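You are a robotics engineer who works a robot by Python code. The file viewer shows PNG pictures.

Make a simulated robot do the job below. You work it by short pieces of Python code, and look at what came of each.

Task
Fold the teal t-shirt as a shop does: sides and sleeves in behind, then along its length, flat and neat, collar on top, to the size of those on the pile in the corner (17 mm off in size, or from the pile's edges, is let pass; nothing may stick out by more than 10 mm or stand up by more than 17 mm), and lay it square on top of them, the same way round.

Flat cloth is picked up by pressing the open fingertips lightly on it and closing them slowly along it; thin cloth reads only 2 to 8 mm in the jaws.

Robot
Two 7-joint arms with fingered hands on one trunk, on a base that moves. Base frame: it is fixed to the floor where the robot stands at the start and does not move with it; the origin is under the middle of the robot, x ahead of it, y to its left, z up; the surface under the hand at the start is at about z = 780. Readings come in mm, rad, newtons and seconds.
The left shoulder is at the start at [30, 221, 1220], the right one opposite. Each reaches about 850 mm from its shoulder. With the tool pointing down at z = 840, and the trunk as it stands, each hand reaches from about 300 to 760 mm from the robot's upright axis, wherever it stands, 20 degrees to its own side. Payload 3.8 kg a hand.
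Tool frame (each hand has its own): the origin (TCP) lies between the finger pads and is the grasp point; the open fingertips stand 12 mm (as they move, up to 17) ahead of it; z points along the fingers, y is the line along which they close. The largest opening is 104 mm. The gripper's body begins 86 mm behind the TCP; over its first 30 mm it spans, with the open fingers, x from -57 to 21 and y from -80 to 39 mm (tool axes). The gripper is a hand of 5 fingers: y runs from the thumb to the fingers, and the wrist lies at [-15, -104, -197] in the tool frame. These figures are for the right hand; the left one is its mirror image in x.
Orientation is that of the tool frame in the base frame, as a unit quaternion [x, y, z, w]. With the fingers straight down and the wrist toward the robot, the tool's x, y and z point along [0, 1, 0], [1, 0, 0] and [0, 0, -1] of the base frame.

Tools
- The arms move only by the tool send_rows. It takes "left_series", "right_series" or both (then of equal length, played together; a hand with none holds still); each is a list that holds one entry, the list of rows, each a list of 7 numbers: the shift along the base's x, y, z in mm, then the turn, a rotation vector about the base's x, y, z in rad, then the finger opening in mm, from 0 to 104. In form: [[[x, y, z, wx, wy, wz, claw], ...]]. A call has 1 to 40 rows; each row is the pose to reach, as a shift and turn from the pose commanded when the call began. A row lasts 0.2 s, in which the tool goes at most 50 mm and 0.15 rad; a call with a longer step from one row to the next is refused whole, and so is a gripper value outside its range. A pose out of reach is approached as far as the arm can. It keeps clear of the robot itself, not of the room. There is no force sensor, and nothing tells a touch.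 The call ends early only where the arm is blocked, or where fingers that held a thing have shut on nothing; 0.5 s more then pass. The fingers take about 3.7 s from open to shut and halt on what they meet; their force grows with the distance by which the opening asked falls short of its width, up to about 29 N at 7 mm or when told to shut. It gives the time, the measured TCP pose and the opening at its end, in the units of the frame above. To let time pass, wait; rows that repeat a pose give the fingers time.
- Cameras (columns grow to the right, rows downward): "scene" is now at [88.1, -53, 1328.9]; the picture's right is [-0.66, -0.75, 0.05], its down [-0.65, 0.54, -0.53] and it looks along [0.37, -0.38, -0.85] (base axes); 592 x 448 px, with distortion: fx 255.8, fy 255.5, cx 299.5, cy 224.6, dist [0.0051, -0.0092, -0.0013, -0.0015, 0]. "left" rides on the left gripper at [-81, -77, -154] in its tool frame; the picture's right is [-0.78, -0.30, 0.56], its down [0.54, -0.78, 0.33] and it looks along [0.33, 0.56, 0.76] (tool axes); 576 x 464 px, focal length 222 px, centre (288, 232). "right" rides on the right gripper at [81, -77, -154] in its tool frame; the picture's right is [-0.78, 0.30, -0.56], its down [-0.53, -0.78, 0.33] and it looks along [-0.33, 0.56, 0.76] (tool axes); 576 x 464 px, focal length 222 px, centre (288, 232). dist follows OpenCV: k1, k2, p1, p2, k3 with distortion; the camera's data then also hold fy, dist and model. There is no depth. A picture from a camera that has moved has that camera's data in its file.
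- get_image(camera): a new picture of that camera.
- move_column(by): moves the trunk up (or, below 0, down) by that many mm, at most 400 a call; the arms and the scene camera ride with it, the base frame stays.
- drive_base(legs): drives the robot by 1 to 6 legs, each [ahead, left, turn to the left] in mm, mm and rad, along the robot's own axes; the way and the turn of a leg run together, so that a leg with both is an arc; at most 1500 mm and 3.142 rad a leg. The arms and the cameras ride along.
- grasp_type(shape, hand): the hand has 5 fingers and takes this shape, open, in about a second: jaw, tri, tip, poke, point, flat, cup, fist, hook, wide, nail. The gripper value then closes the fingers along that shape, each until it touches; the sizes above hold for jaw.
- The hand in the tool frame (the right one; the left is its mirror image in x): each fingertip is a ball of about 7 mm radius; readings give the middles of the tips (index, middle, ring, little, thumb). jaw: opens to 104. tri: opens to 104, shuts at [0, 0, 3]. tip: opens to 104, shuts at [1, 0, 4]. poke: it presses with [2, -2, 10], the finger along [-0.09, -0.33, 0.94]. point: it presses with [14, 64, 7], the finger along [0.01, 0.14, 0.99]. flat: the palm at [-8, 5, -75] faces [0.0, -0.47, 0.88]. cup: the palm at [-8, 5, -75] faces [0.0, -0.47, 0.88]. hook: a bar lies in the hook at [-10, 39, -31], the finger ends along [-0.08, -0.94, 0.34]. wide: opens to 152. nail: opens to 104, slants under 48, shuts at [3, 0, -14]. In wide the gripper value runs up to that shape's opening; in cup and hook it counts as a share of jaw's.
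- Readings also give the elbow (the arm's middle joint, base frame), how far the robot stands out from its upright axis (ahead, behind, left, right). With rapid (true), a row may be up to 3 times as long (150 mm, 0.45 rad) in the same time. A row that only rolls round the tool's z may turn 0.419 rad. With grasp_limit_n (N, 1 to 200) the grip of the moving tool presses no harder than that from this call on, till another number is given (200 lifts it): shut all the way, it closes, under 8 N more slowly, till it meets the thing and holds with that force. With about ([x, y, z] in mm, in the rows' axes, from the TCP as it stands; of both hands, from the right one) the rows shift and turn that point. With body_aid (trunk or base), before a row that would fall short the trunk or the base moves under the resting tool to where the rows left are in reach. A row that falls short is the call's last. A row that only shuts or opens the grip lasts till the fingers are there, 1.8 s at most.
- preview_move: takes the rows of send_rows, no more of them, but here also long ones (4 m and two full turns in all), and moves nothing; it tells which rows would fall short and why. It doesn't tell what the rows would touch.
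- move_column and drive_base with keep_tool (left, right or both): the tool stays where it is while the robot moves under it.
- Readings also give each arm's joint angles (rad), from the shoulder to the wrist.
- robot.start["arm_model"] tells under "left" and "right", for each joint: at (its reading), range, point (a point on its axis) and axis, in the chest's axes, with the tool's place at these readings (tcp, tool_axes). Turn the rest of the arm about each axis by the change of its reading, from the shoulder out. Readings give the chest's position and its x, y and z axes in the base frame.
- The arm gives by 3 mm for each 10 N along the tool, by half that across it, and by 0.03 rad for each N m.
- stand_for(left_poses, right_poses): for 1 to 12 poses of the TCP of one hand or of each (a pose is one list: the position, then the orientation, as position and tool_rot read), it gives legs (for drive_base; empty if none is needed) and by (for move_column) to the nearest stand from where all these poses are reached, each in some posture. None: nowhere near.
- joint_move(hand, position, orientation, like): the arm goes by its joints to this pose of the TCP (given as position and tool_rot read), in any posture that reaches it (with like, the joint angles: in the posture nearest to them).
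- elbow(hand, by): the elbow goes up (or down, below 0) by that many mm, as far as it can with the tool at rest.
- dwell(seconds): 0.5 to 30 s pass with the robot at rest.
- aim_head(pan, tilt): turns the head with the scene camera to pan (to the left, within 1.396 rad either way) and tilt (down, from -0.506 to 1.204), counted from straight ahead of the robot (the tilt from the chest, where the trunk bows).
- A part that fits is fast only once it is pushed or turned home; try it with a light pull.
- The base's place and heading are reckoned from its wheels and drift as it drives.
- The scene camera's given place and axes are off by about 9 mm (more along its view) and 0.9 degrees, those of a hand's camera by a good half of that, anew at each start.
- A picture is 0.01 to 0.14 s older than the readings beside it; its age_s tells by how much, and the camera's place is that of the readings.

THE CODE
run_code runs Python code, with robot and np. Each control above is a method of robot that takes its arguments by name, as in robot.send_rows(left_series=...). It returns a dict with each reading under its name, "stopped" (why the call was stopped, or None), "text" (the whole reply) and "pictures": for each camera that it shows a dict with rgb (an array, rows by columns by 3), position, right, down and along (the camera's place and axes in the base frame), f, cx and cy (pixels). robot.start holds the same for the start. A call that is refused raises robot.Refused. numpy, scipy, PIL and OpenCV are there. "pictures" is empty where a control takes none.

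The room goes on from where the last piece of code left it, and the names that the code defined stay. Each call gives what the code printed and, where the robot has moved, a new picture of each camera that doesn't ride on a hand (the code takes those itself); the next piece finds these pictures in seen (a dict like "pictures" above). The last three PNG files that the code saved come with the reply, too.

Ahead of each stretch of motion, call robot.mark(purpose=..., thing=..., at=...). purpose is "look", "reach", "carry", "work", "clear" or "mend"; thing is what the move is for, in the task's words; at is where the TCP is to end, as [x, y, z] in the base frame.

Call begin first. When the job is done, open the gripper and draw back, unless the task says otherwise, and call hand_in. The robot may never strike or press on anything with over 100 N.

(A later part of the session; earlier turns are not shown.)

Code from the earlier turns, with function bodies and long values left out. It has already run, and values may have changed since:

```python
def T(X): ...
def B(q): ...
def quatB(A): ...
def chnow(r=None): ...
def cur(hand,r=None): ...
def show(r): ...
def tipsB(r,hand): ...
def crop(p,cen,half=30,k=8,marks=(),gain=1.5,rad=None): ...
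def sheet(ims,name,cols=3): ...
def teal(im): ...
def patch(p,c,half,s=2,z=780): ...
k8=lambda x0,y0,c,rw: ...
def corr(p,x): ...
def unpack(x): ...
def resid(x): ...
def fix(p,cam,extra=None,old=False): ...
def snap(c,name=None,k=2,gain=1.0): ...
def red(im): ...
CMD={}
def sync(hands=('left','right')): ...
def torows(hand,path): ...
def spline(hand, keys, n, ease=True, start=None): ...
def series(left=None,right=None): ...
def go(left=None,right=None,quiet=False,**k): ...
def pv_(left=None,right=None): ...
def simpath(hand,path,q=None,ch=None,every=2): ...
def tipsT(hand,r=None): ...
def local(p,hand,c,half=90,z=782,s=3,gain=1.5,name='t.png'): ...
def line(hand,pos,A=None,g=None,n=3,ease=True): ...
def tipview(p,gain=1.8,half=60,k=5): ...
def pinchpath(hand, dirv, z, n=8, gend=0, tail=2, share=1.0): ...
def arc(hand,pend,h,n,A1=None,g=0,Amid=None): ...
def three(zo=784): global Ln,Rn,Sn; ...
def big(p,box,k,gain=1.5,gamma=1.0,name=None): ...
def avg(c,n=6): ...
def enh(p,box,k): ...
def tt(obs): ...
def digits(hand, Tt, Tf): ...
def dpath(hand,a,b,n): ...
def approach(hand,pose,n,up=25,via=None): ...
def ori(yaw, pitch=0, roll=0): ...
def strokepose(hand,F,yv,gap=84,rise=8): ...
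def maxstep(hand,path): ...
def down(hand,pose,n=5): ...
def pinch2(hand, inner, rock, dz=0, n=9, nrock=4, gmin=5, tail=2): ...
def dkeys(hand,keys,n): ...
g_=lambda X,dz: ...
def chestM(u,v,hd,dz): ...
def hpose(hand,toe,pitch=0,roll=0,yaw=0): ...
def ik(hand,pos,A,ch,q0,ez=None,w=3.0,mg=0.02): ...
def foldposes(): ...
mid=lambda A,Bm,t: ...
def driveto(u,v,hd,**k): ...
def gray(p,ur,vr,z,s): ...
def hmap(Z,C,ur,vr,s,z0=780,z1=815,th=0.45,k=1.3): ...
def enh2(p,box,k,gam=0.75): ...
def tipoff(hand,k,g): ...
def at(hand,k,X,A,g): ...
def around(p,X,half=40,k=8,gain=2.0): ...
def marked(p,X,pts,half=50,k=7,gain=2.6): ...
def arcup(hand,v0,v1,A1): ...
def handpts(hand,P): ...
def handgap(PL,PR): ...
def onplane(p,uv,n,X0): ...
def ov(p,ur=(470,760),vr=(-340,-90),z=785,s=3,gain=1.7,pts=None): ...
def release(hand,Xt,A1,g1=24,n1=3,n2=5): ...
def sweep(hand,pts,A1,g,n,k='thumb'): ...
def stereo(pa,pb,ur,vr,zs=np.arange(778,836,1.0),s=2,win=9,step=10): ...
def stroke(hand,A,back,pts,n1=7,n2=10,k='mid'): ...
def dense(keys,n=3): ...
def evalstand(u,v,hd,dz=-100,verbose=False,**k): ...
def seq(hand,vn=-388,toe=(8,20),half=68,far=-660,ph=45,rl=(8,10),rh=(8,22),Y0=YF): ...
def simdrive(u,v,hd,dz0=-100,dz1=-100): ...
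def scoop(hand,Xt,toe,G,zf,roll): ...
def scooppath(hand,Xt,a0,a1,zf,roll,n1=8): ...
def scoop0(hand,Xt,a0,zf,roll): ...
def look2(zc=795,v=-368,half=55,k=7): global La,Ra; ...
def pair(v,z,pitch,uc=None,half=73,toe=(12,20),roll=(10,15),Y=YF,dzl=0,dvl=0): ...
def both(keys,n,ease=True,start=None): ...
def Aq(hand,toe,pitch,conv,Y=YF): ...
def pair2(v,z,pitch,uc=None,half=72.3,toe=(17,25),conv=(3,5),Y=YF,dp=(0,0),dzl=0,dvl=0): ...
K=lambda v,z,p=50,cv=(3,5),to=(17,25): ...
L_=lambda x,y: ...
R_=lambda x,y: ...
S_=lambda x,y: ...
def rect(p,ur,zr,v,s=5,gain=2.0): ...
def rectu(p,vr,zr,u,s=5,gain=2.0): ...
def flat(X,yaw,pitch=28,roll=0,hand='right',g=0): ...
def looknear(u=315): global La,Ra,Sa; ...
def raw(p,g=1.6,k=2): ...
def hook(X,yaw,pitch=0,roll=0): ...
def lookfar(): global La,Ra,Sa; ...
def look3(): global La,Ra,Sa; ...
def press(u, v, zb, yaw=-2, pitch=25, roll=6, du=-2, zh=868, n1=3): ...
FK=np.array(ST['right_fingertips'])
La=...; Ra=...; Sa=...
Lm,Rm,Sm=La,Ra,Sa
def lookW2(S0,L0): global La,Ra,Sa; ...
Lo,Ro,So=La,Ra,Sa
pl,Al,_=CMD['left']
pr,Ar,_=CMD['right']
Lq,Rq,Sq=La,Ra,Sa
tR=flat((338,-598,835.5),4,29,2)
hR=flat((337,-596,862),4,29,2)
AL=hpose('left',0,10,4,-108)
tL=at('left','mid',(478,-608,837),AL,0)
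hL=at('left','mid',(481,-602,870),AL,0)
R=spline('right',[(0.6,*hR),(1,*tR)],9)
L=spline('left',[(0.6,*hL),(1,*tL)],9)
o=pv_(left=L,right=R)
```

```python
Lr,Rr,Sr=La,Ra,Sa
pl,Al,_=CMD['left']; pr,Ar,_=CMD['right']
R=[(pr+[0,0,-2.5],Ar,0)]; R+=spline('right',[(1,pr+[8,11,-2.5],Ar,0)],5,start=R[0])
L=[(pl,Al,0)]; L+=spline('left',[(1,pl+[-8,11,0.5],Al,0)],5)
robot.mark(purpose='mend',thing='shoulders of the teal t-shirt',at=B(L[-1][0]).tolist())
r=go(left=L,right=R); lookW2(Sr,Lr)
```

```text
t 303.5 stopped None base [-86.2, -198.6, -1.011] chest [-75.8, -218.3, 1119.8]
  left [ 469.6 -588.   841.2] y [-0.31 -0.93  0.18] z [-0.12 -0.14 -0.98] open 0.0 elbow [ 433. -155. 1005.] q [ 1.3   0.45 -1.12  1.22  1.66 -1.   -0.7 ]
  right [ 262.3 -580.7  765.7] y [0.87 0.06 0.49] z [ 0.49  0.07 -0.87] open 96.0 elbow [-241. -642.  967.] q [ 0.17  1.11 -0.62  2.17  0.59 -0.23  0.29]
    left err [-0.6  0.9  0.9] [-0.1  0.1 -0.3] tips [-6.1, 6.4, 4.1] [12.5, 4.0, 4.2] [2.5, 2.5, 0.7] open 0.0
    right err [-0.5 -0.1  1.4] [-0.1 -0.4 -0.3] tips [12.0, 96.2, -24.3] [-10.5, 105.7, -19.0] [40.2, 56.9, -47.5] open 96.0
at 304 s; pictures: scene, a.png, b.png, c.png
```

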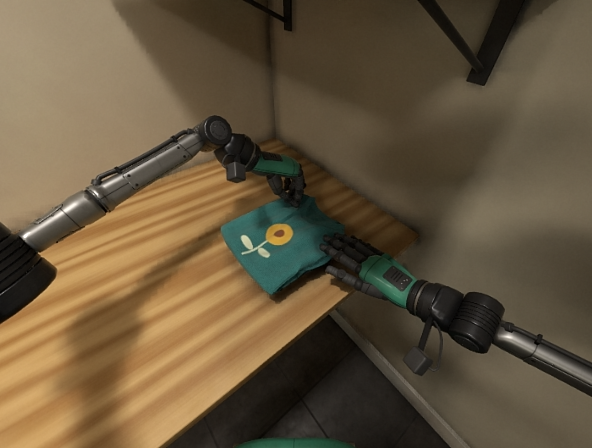

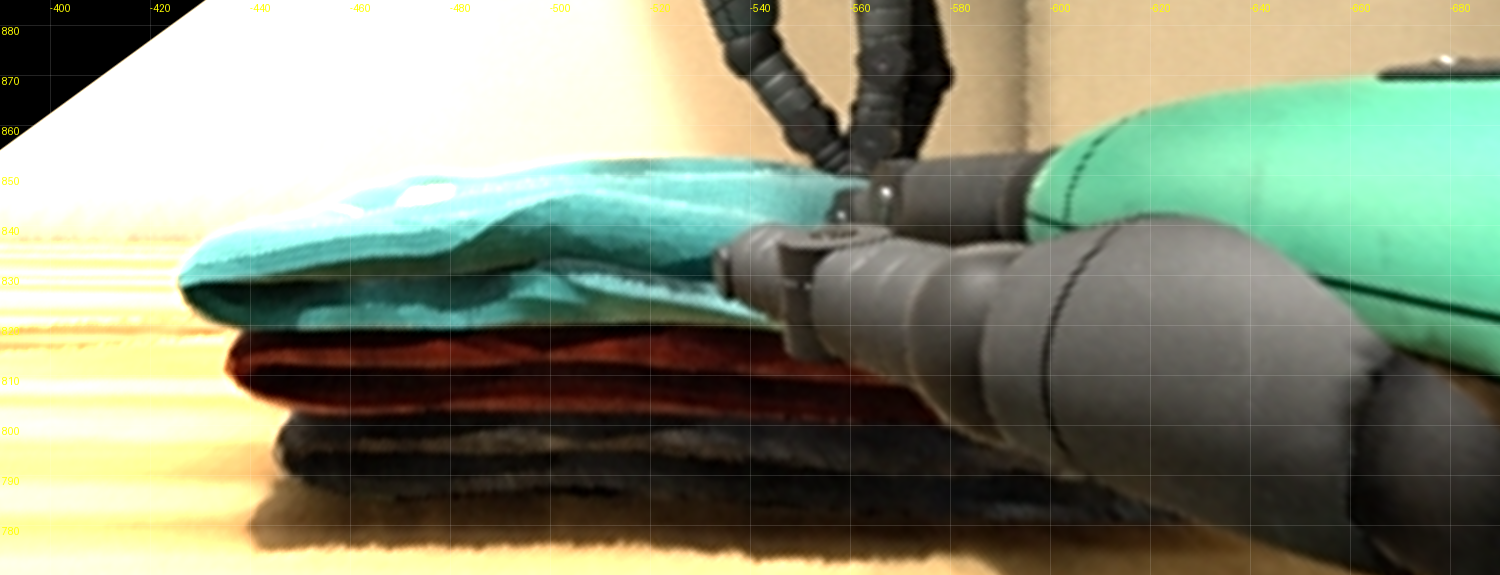

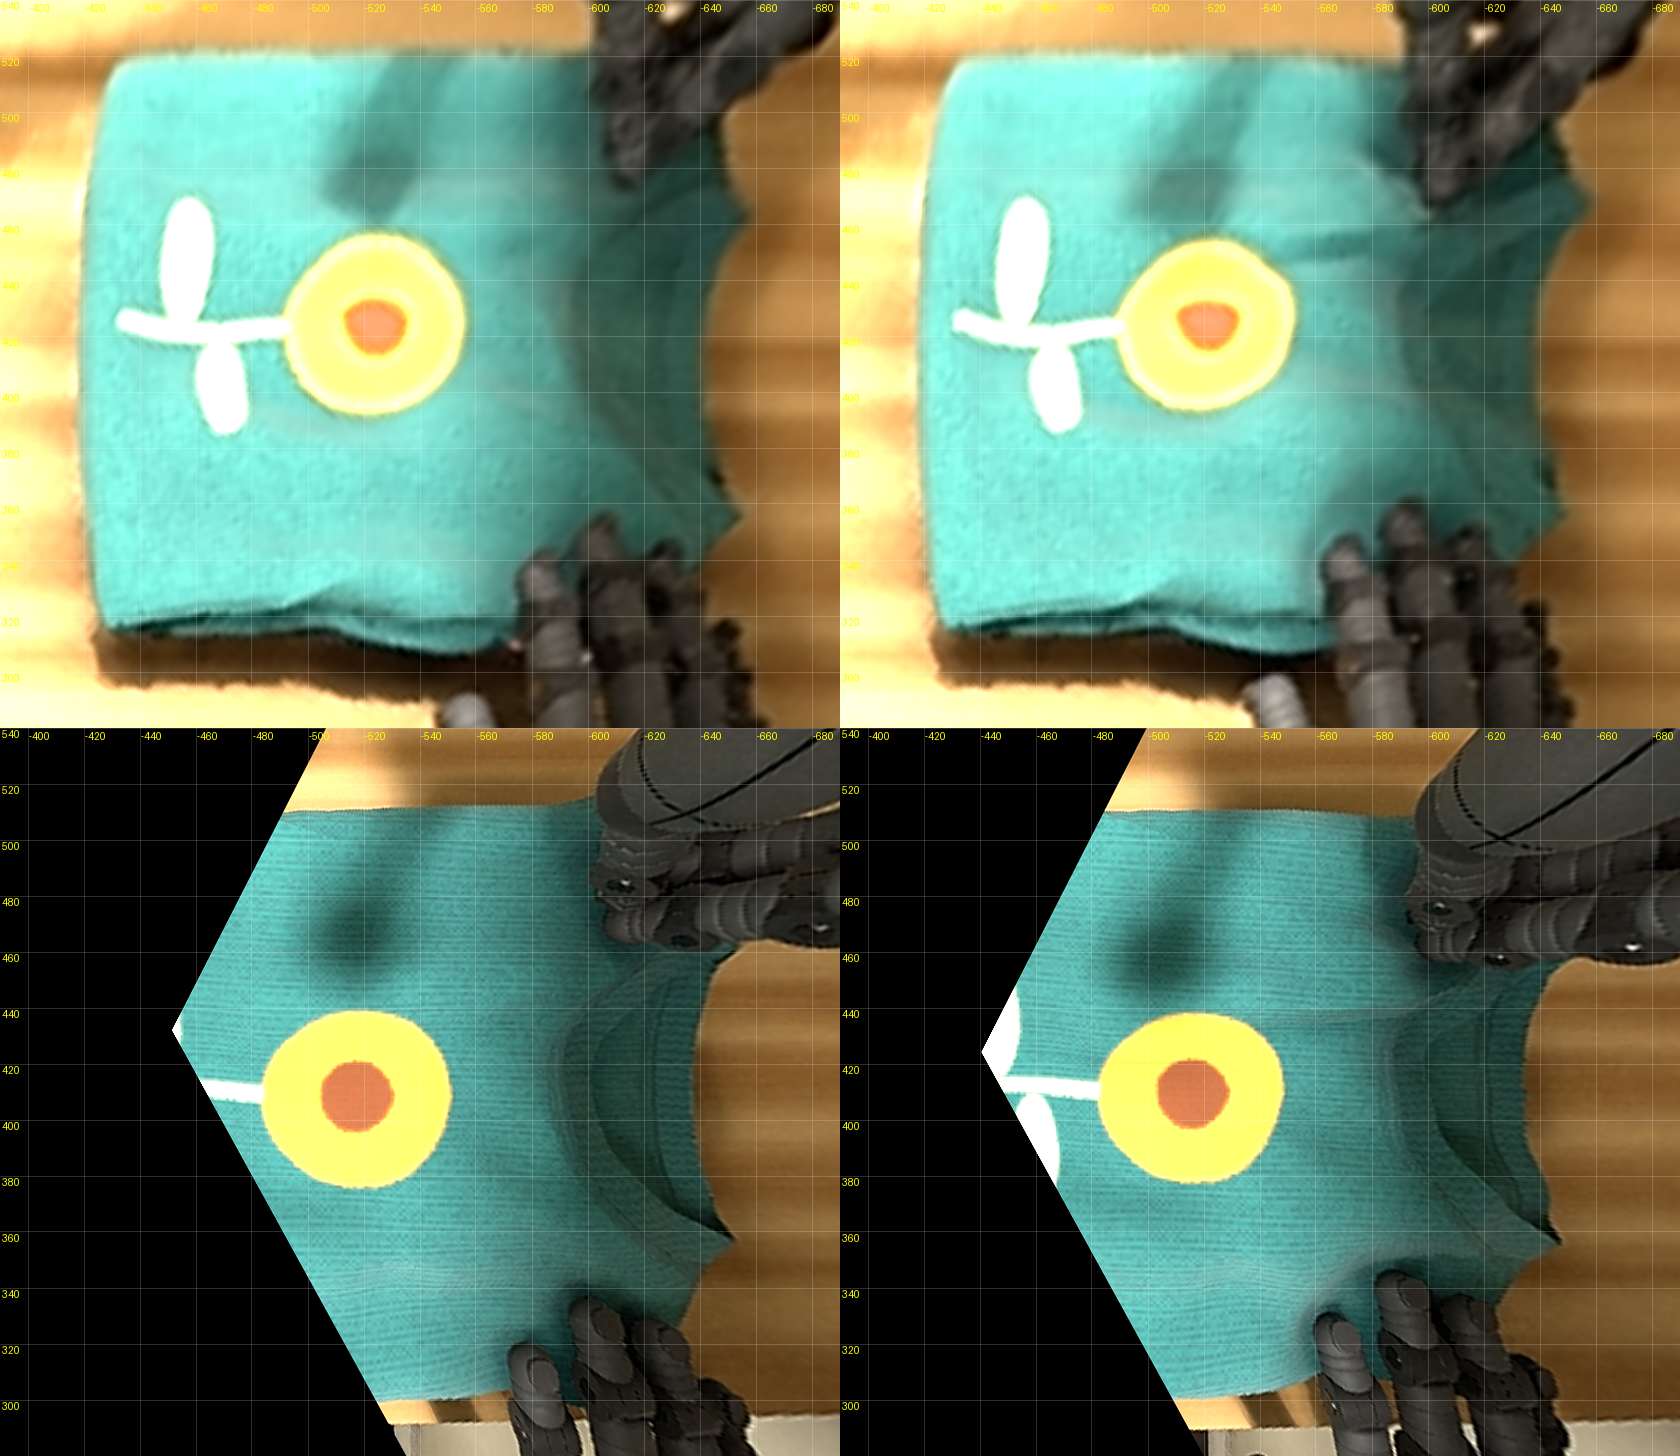

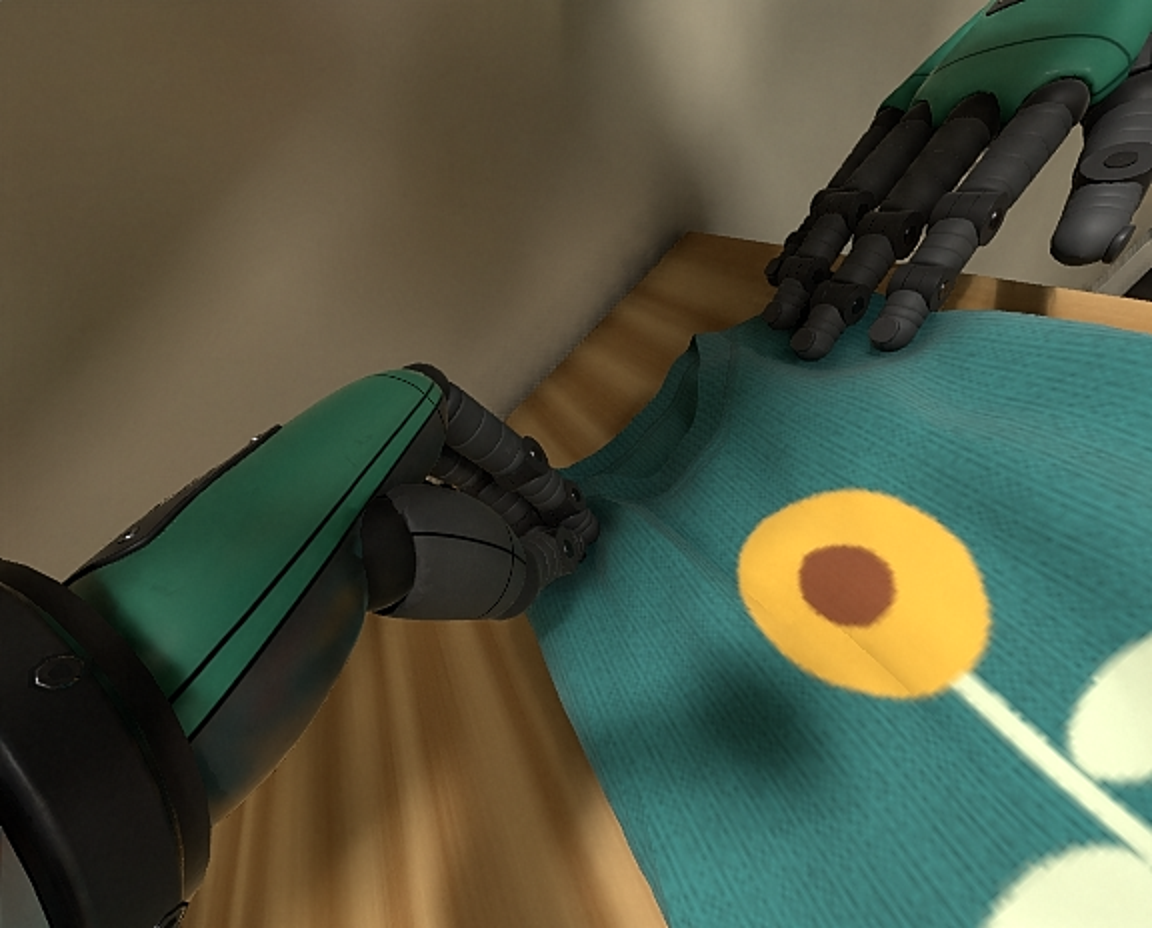

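```python
Ls,Rs,Ss=La,Ra,Sa
pl,Al,_=CMD['left']; pr,Ar,_=CMD['right']
R=line('right',pr+[5,12,0.5],n=5); L=line('left',pl+[-5,12,0],n=5)
robot.mark(purpose='mend',thing='shoulders of the teal t-shirt',at=B(L[-1][0]).tolist())
r=go(left=L,right=R); lookW2(Sr,Lr)
```

```text
t 305.1 stopped None base [-86.2, -198.6, -1.011] chest [-75.8, -218.3, 1119.8]
  left [ 464.7 -575.4  841.1] y [-0.31 -0.94  0.18] z [-0.12 -0.14 -0.98] open 0.0 elbow [ 436. -140. 1002.] q [ 1.28  0.5  -1.12  1.3   1.65 -1.   -0.66]
  right [ 267.7 -569.3  766.3] y [0.87 0.06 0.49] z [ 0.48  0.07 -0.87] open 96.0 elbow [-238. -636.  955.] q [ 0.16  1.06 -0.61  2.18  0.55 -0.28  0.29]
    left err [-0.6  1.6  0.8] [-0.1  0.1 -0.2] tips [-6.1, 6.4, 4.1] [12.5, 4.0, 4.2] [2.5, 2.5, 0.7] open 0.0
    right err [-0.2 -0.7  1.5] [-0.1 -0.2 -0.3] tips [12.0, 96.2, -24.3] [-9.9, 105.8, -18.9] [40.2, 56.9, -47.5] open 96.0
at 306 s; pictures: scene, a.png, b.png, c.png
```

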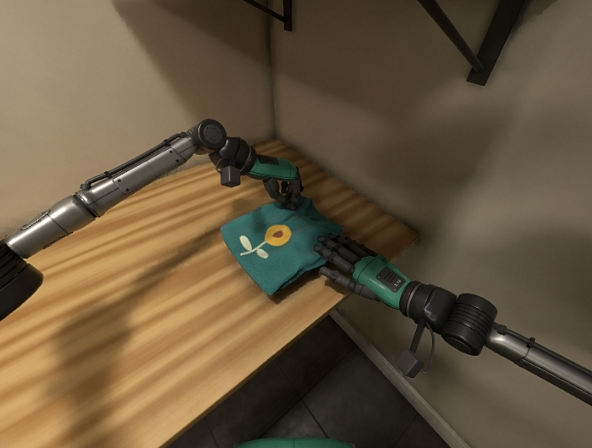

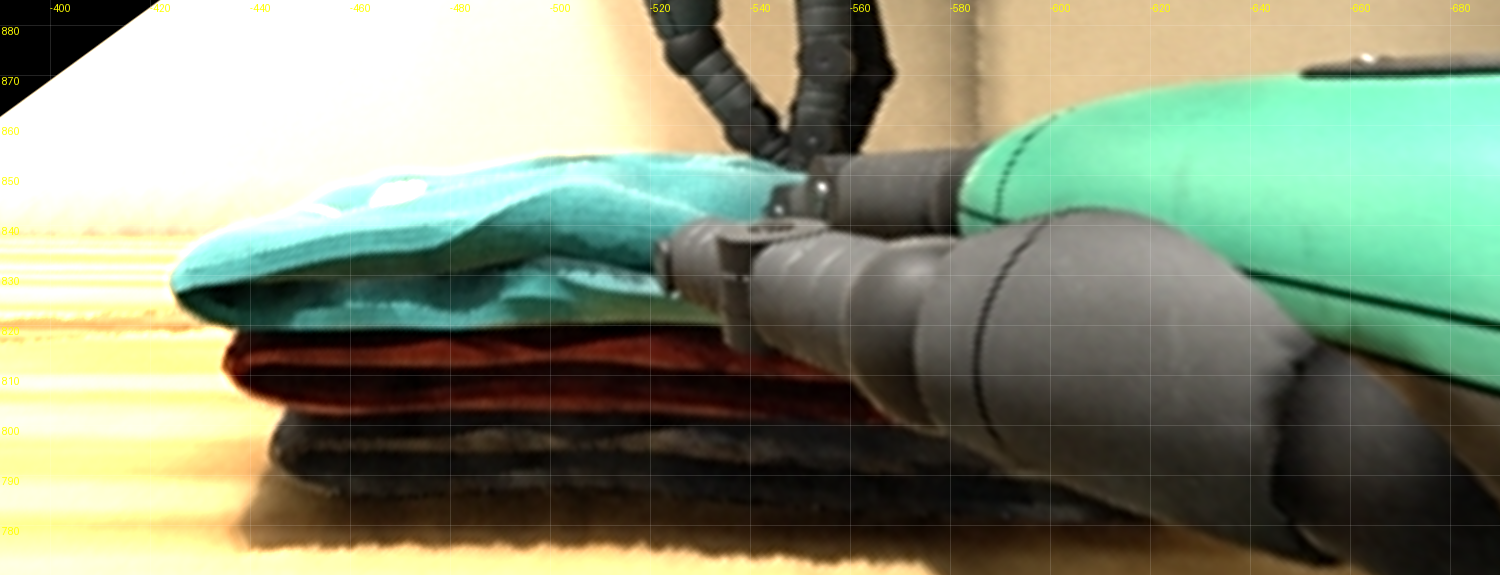

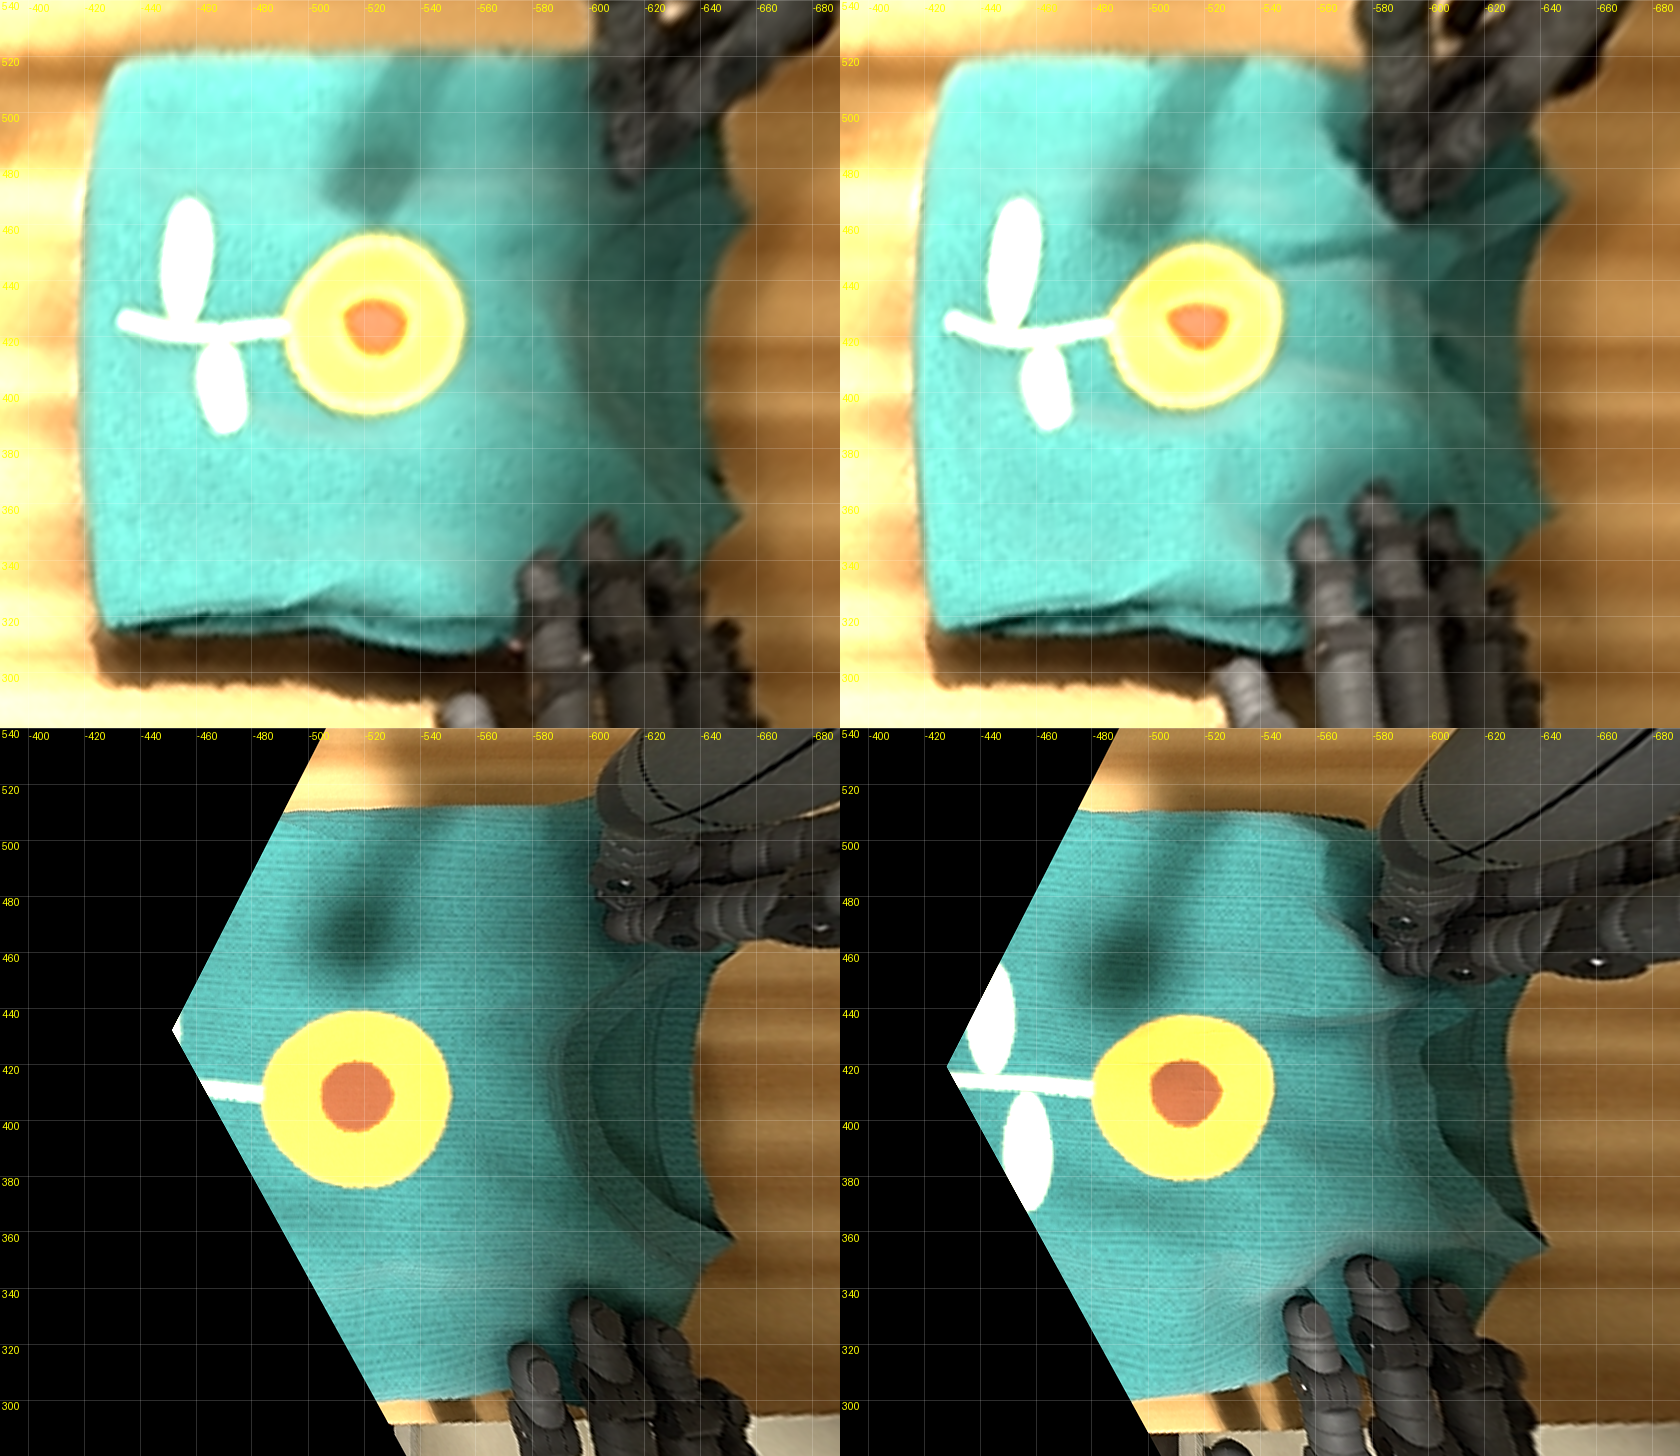

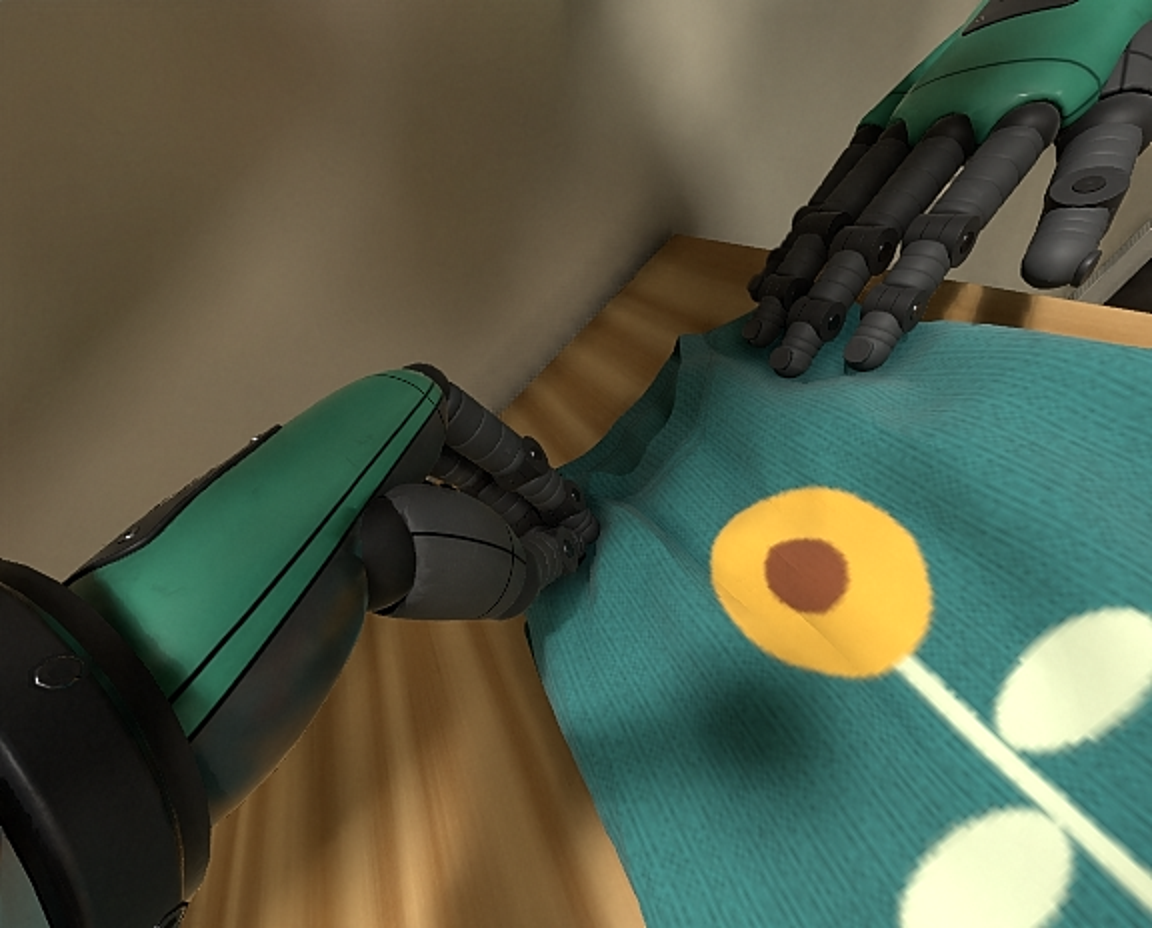

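```python
Lt,Rt,St_=La,Ra,Sa
pl,Al,_=CMD['left']; pr,Ar,_=CMD['right']
R=[(pr+[0.5,2.5,0],Ar,0),(pr+[1,5,0],Ar,0),(pr+[1,5,0],Ar,0)]; L=[(pl+[-0.5,2.5,0],Al,0),(pl+[-1,5,0],Al,0),(pl+[-1,5,0],Al,0)]
tL=(np.array([530,-490,898.]),hpose('left',0,12,4,-110),0)
tR=flat((300,-560,868),3,26,4)
L+=spline('left',[(0.4,L[-1][0]+[0,0,30],Al,0),(1,*tL)],9,start=L[-1]); R+=spline('right',[(0.45,R[-1][0]+[0,0,28],Ar,0),(1,*tR)],9,start=R[-1])
print(maxstep('right',R),maxstep('left',L),min(round(handgap(a,b)) for a,b in zip(L,R))); o=pv_(left=L,right=R)
robot.mark(purpose='mend',thing='shoulders of the teal t-shirt',at=B(tL[0]).tolist())
r=go(left=L,right=R)
lookW2(Sq,Lq); print(T(np.array(Ra['position'])),T(np.array(La['position'])))
```

```text
(np.float64(15.5), 0.015) (np.float64(27.4), 0.011) 177
every row is in reach
left fingertips at the last pose, as now bent (base frame): [[321.0, -642.0, 897.0], [336.0, -652.0, 895.0], [351.0, -659.0, 897.0], [363.0, -669.0, 908.0], [330.0, -643.0, 898.0]]
right fingertips at the last pose, as now bent (base frame): [[86.0, -603.0, 870.0], [91.0, -628.0, 867.0], [76.0, -646.0, 867.0], [45.0, -661.0, 863.0], [50.0, -564.0, 874.0]]
t 309.1 stopped None base [-86.2, -198.6, -1.011] chest [-75.9, -218.0, 1120.7]
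  left [ 529.6 -488.6  898.8] y [-0.34 -0.92  0.21] z [-0.13 -0.17 -0.98] open 0.0 elbow [ 449.  -77. 1024.] q [ 1.29  0.72 -0.98  1.35  1.83 -1.18 -0.83]
  right [ 213.6 -551.4  804.2] y [0.9  0.04 0.44] z [ 0.44  0.09 -0.9 ] open 96.0 elbow [-279. -642. 1017.] q [-0.2   1.27 -0.28  2.42  0.47 -0.29  0.51]
    left err [-0.4  1.4  0.8] [-0.1 -0.2 -0.2] tips [-7.0, 6.0, 5.2] [12.5, 4.0, 4.2] [1.0, -2.3, 0.4] open 0.0
    right err [0.3 0.2 0.1] [ 0.  -0.2 -0.2] tips [11.1, 96.3, -24.0] [-9.8, 107.2, -20.1] [40.2, 56.9, -47.5] open 96.0
[  71.20446104 -487.17864952  910.55431798] [ 500.71201067 -365.6555763  1034.13014592]
at 309 s; pictures: scene, a.png, b.png, c.png
```

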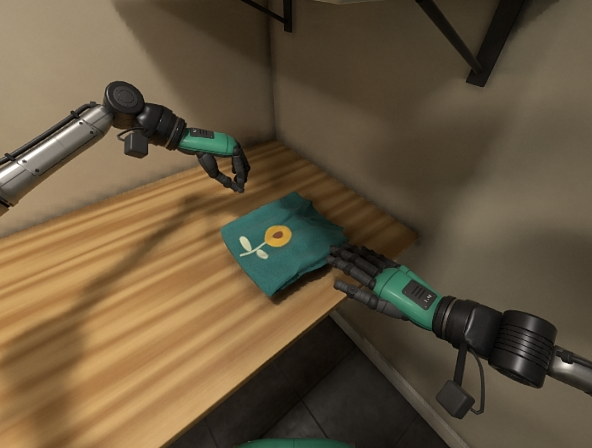

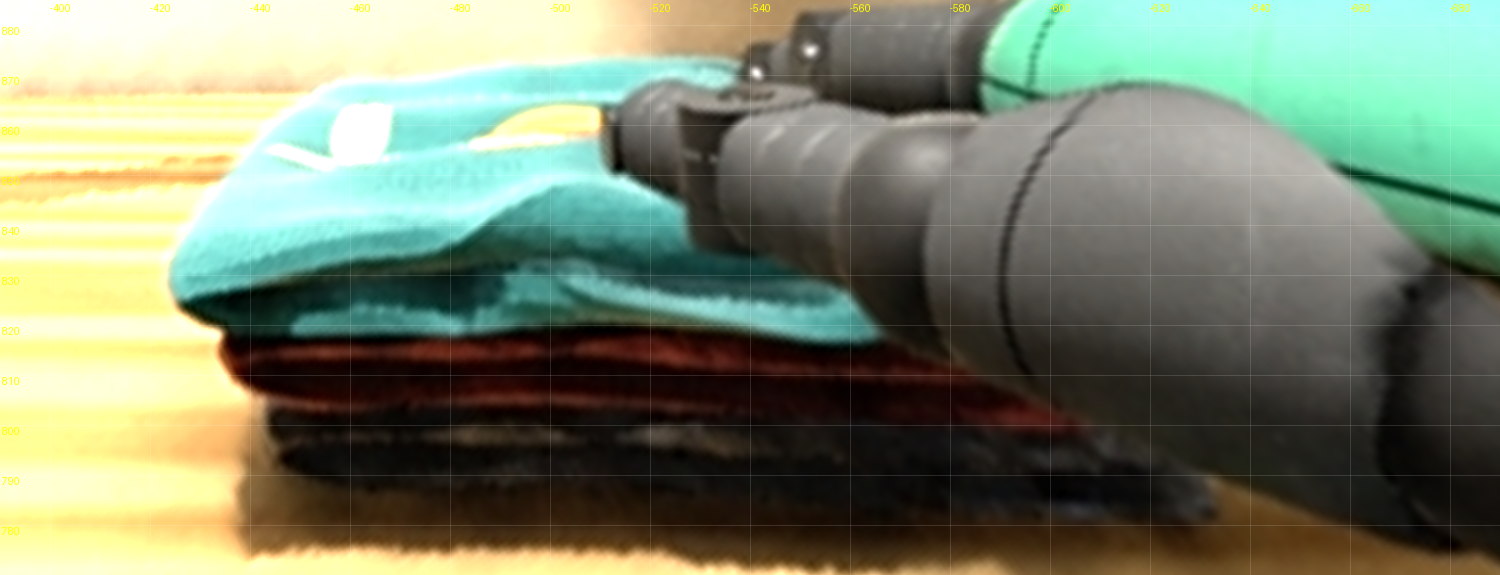

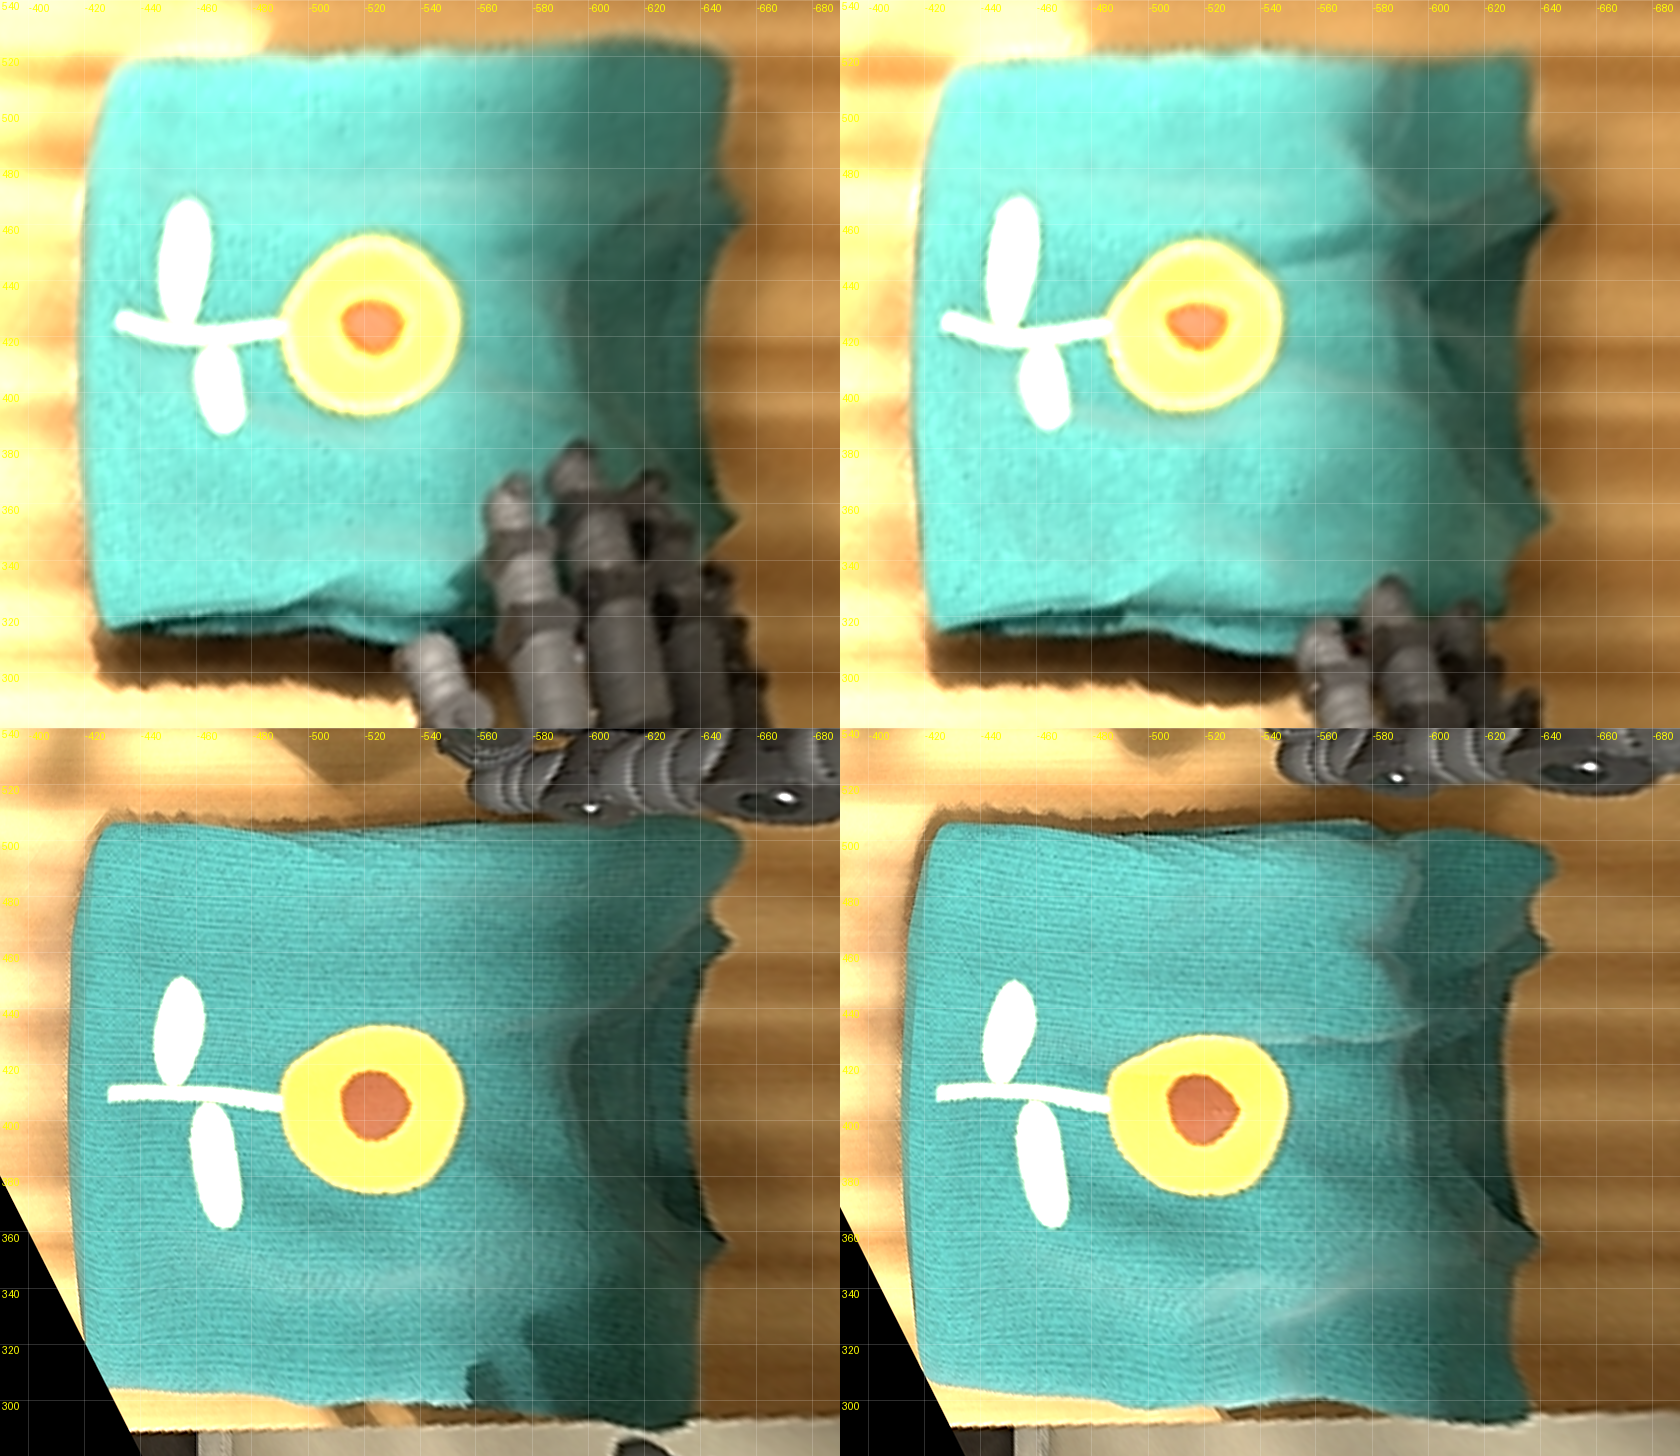

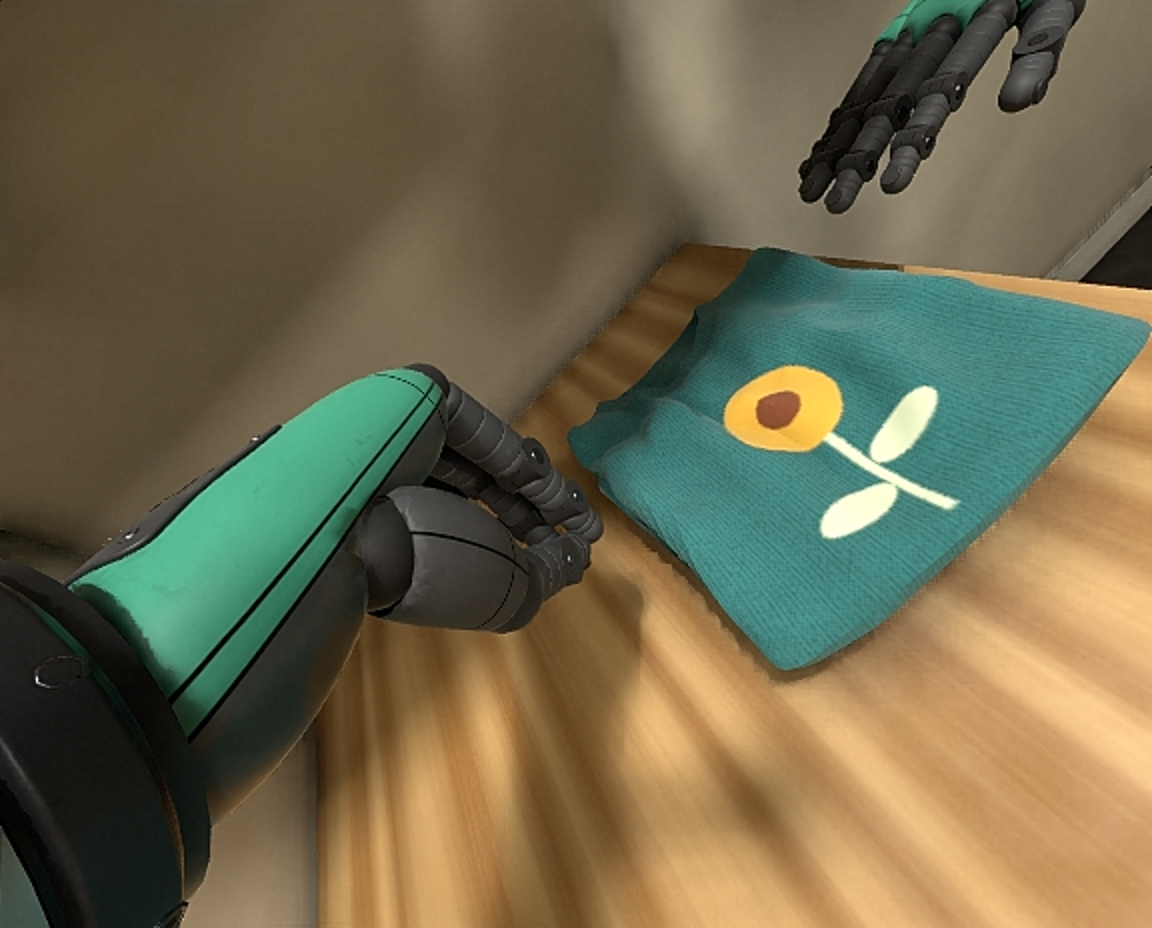

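```python
Lu,Ru,Su=La,Ra,Sa
FK=np.array([[11.2,96.3,-24.3],[-10.7,106.0,-19.5],[-33,97.2,-24.2],[-55,75.5,-35.5],[40.2,56.9,-47.5]]); FT=FK[1].copy()
AF=hpose('left',0,2,0,-83)
def posts(u,v,z,g=30,A=AF):
    c=(tipoff('left','index',g)+tipoff('left','thumb',g))/2
    return (np.array([u,v,z],float)-A@c,A,g)
t1=posts(521,-556,826); print([ (t1[0]+AF@tipoff('left',k,30)).round(1) for k in ('thumb','index','middle')])
L=spline('left',[(0.62,*posts(524,-553,866)),(1,*t1)],10)
tR=flat((295,-551,824),3,29,2); print((FK@tR[1].T+tR[0]).round())
R=spline('right',[(0.5,*flat((291,-554,848),3,28,3)),(1,*tR)],10)
print(maxstep('right',R),maxstep('left',L),min(round(handgap(a,b)) for a,b in zip(L,R))); q=simpath('left',L,every=5); o=pv_(left=L,right=R)
if 'every row is in reach' in o['text']:
    robot.mark(purpose='mend',thing='side folds of the teal t-shirt',at=B(t1[0]).tolist())
    r=go(left=L,right=R); print(tipsT('right').round(1)); print(tipsT('left').round(1))
    lookW2(Su,Lu); print(T(np.array(Ra['position'])),T(np.array(La['position'])))
```

```text
[array([ 521.3, -533.6,  825.8]), array([ 520.7, -578.4,  826.2]), array([ 537.6, -576.3,  826.2])]
[[ 283. -530.  824.]
 [ 295. -551.  824.]
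 [ 287. -574.  823.]
 [ 264. -598.  822.]
 [ 235. -504.  826.]]
(np.float64(6.1), 0.01) (np.float64(14.4), 0.103) 247
4 [ 1.38  0.61 -1.16  1.4   1.39 -1.01 -0.2 ] 0.0 elbow [ 450. -116. 1033.] wrist [ 543. -431. 1067.] clr 101
9 [ 1.34  0.57 -1.22  1.39  1.24 -0.94 -0.05] 0.0 elbow [ 445. -124. 1018.] wrist [ 525. -443. 1023.] clr 145
every row is in reach
left fingertips at the last pose, as now bent (base frame): [[294.0, -704.0, 826.0], [313.0, -707.0, 826.0], [328.0, -710.0, 831.0], [343.0, -715.0, 843.0], [303.0, -698.0, 829.0]]
right fingertips at the last pose, as now bent (base frame): [[84.0, -593.0, 824.0], [89.0, -617.0, 825.0], [73.0, -637.0, 826.0], [43.0, -650.0, 820.0], [49.0, -554.0, 826.0]]
t 311.5 stopped None base [-86.2, -198.6, -1.011] chest [-75.7, -217.9, 1120.3]
  left [ 523.4 -554.5  830. ] y [ 0.12 -0.99  0.04] z [ 0.   -0.04 -1.  ] open 30.6 elbow [ 446. -122. 1021.] q [ 1.35  0.58 -1.24  1.4   1.25 -0.93 -0.04]
  right [ 210.8 -544.4  756.1] y [0.88 0.04 0.48] z [ 0.48  0.06 -0.88] open 96.0 elbow [-287. -608.  974.] q [-0.26  1.1  -0.35  2.31  0.31 -0.22  0.42]
    left err [-0.5  1.   0.7] [-0.2 -0.  -0.1] tips [-6.4, 21.6, 3.5] [11.3, 22.5, 4.1] [-0.2, -22.4, 3.2] open 30.6
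    right err [-0.3 -0.4  0.2] [ 0.   0.3 -0.1] tips [11.1, 96.3, -24.0] [-9.8, 107.2, -20.1] [40.2, 56.9, -47.5] open 96.0
[[ 283.  -530.6  823.7]
 [ 295.8 -550.7  824.9]
 [ 287.8 -573.7  825.6]
 [ 262.2 -597.   817.9]
 [ 235.3 -504.7  826.3]]
[[ 519.7 -576.8  827.3]
 [ 537.4 -575.6  826.8]
 [ 553.5 -574.5  831.1]
 [ 568.8 -573.   843.6]
 [ 520.6 -532.4  825.9]]
[  64.81500688 -474.77094741  854.06118863] [ 434.27782911 -483.99876526  976.28671189]
at 311 s; pictures: scene, a.png, b.png, c.png
```

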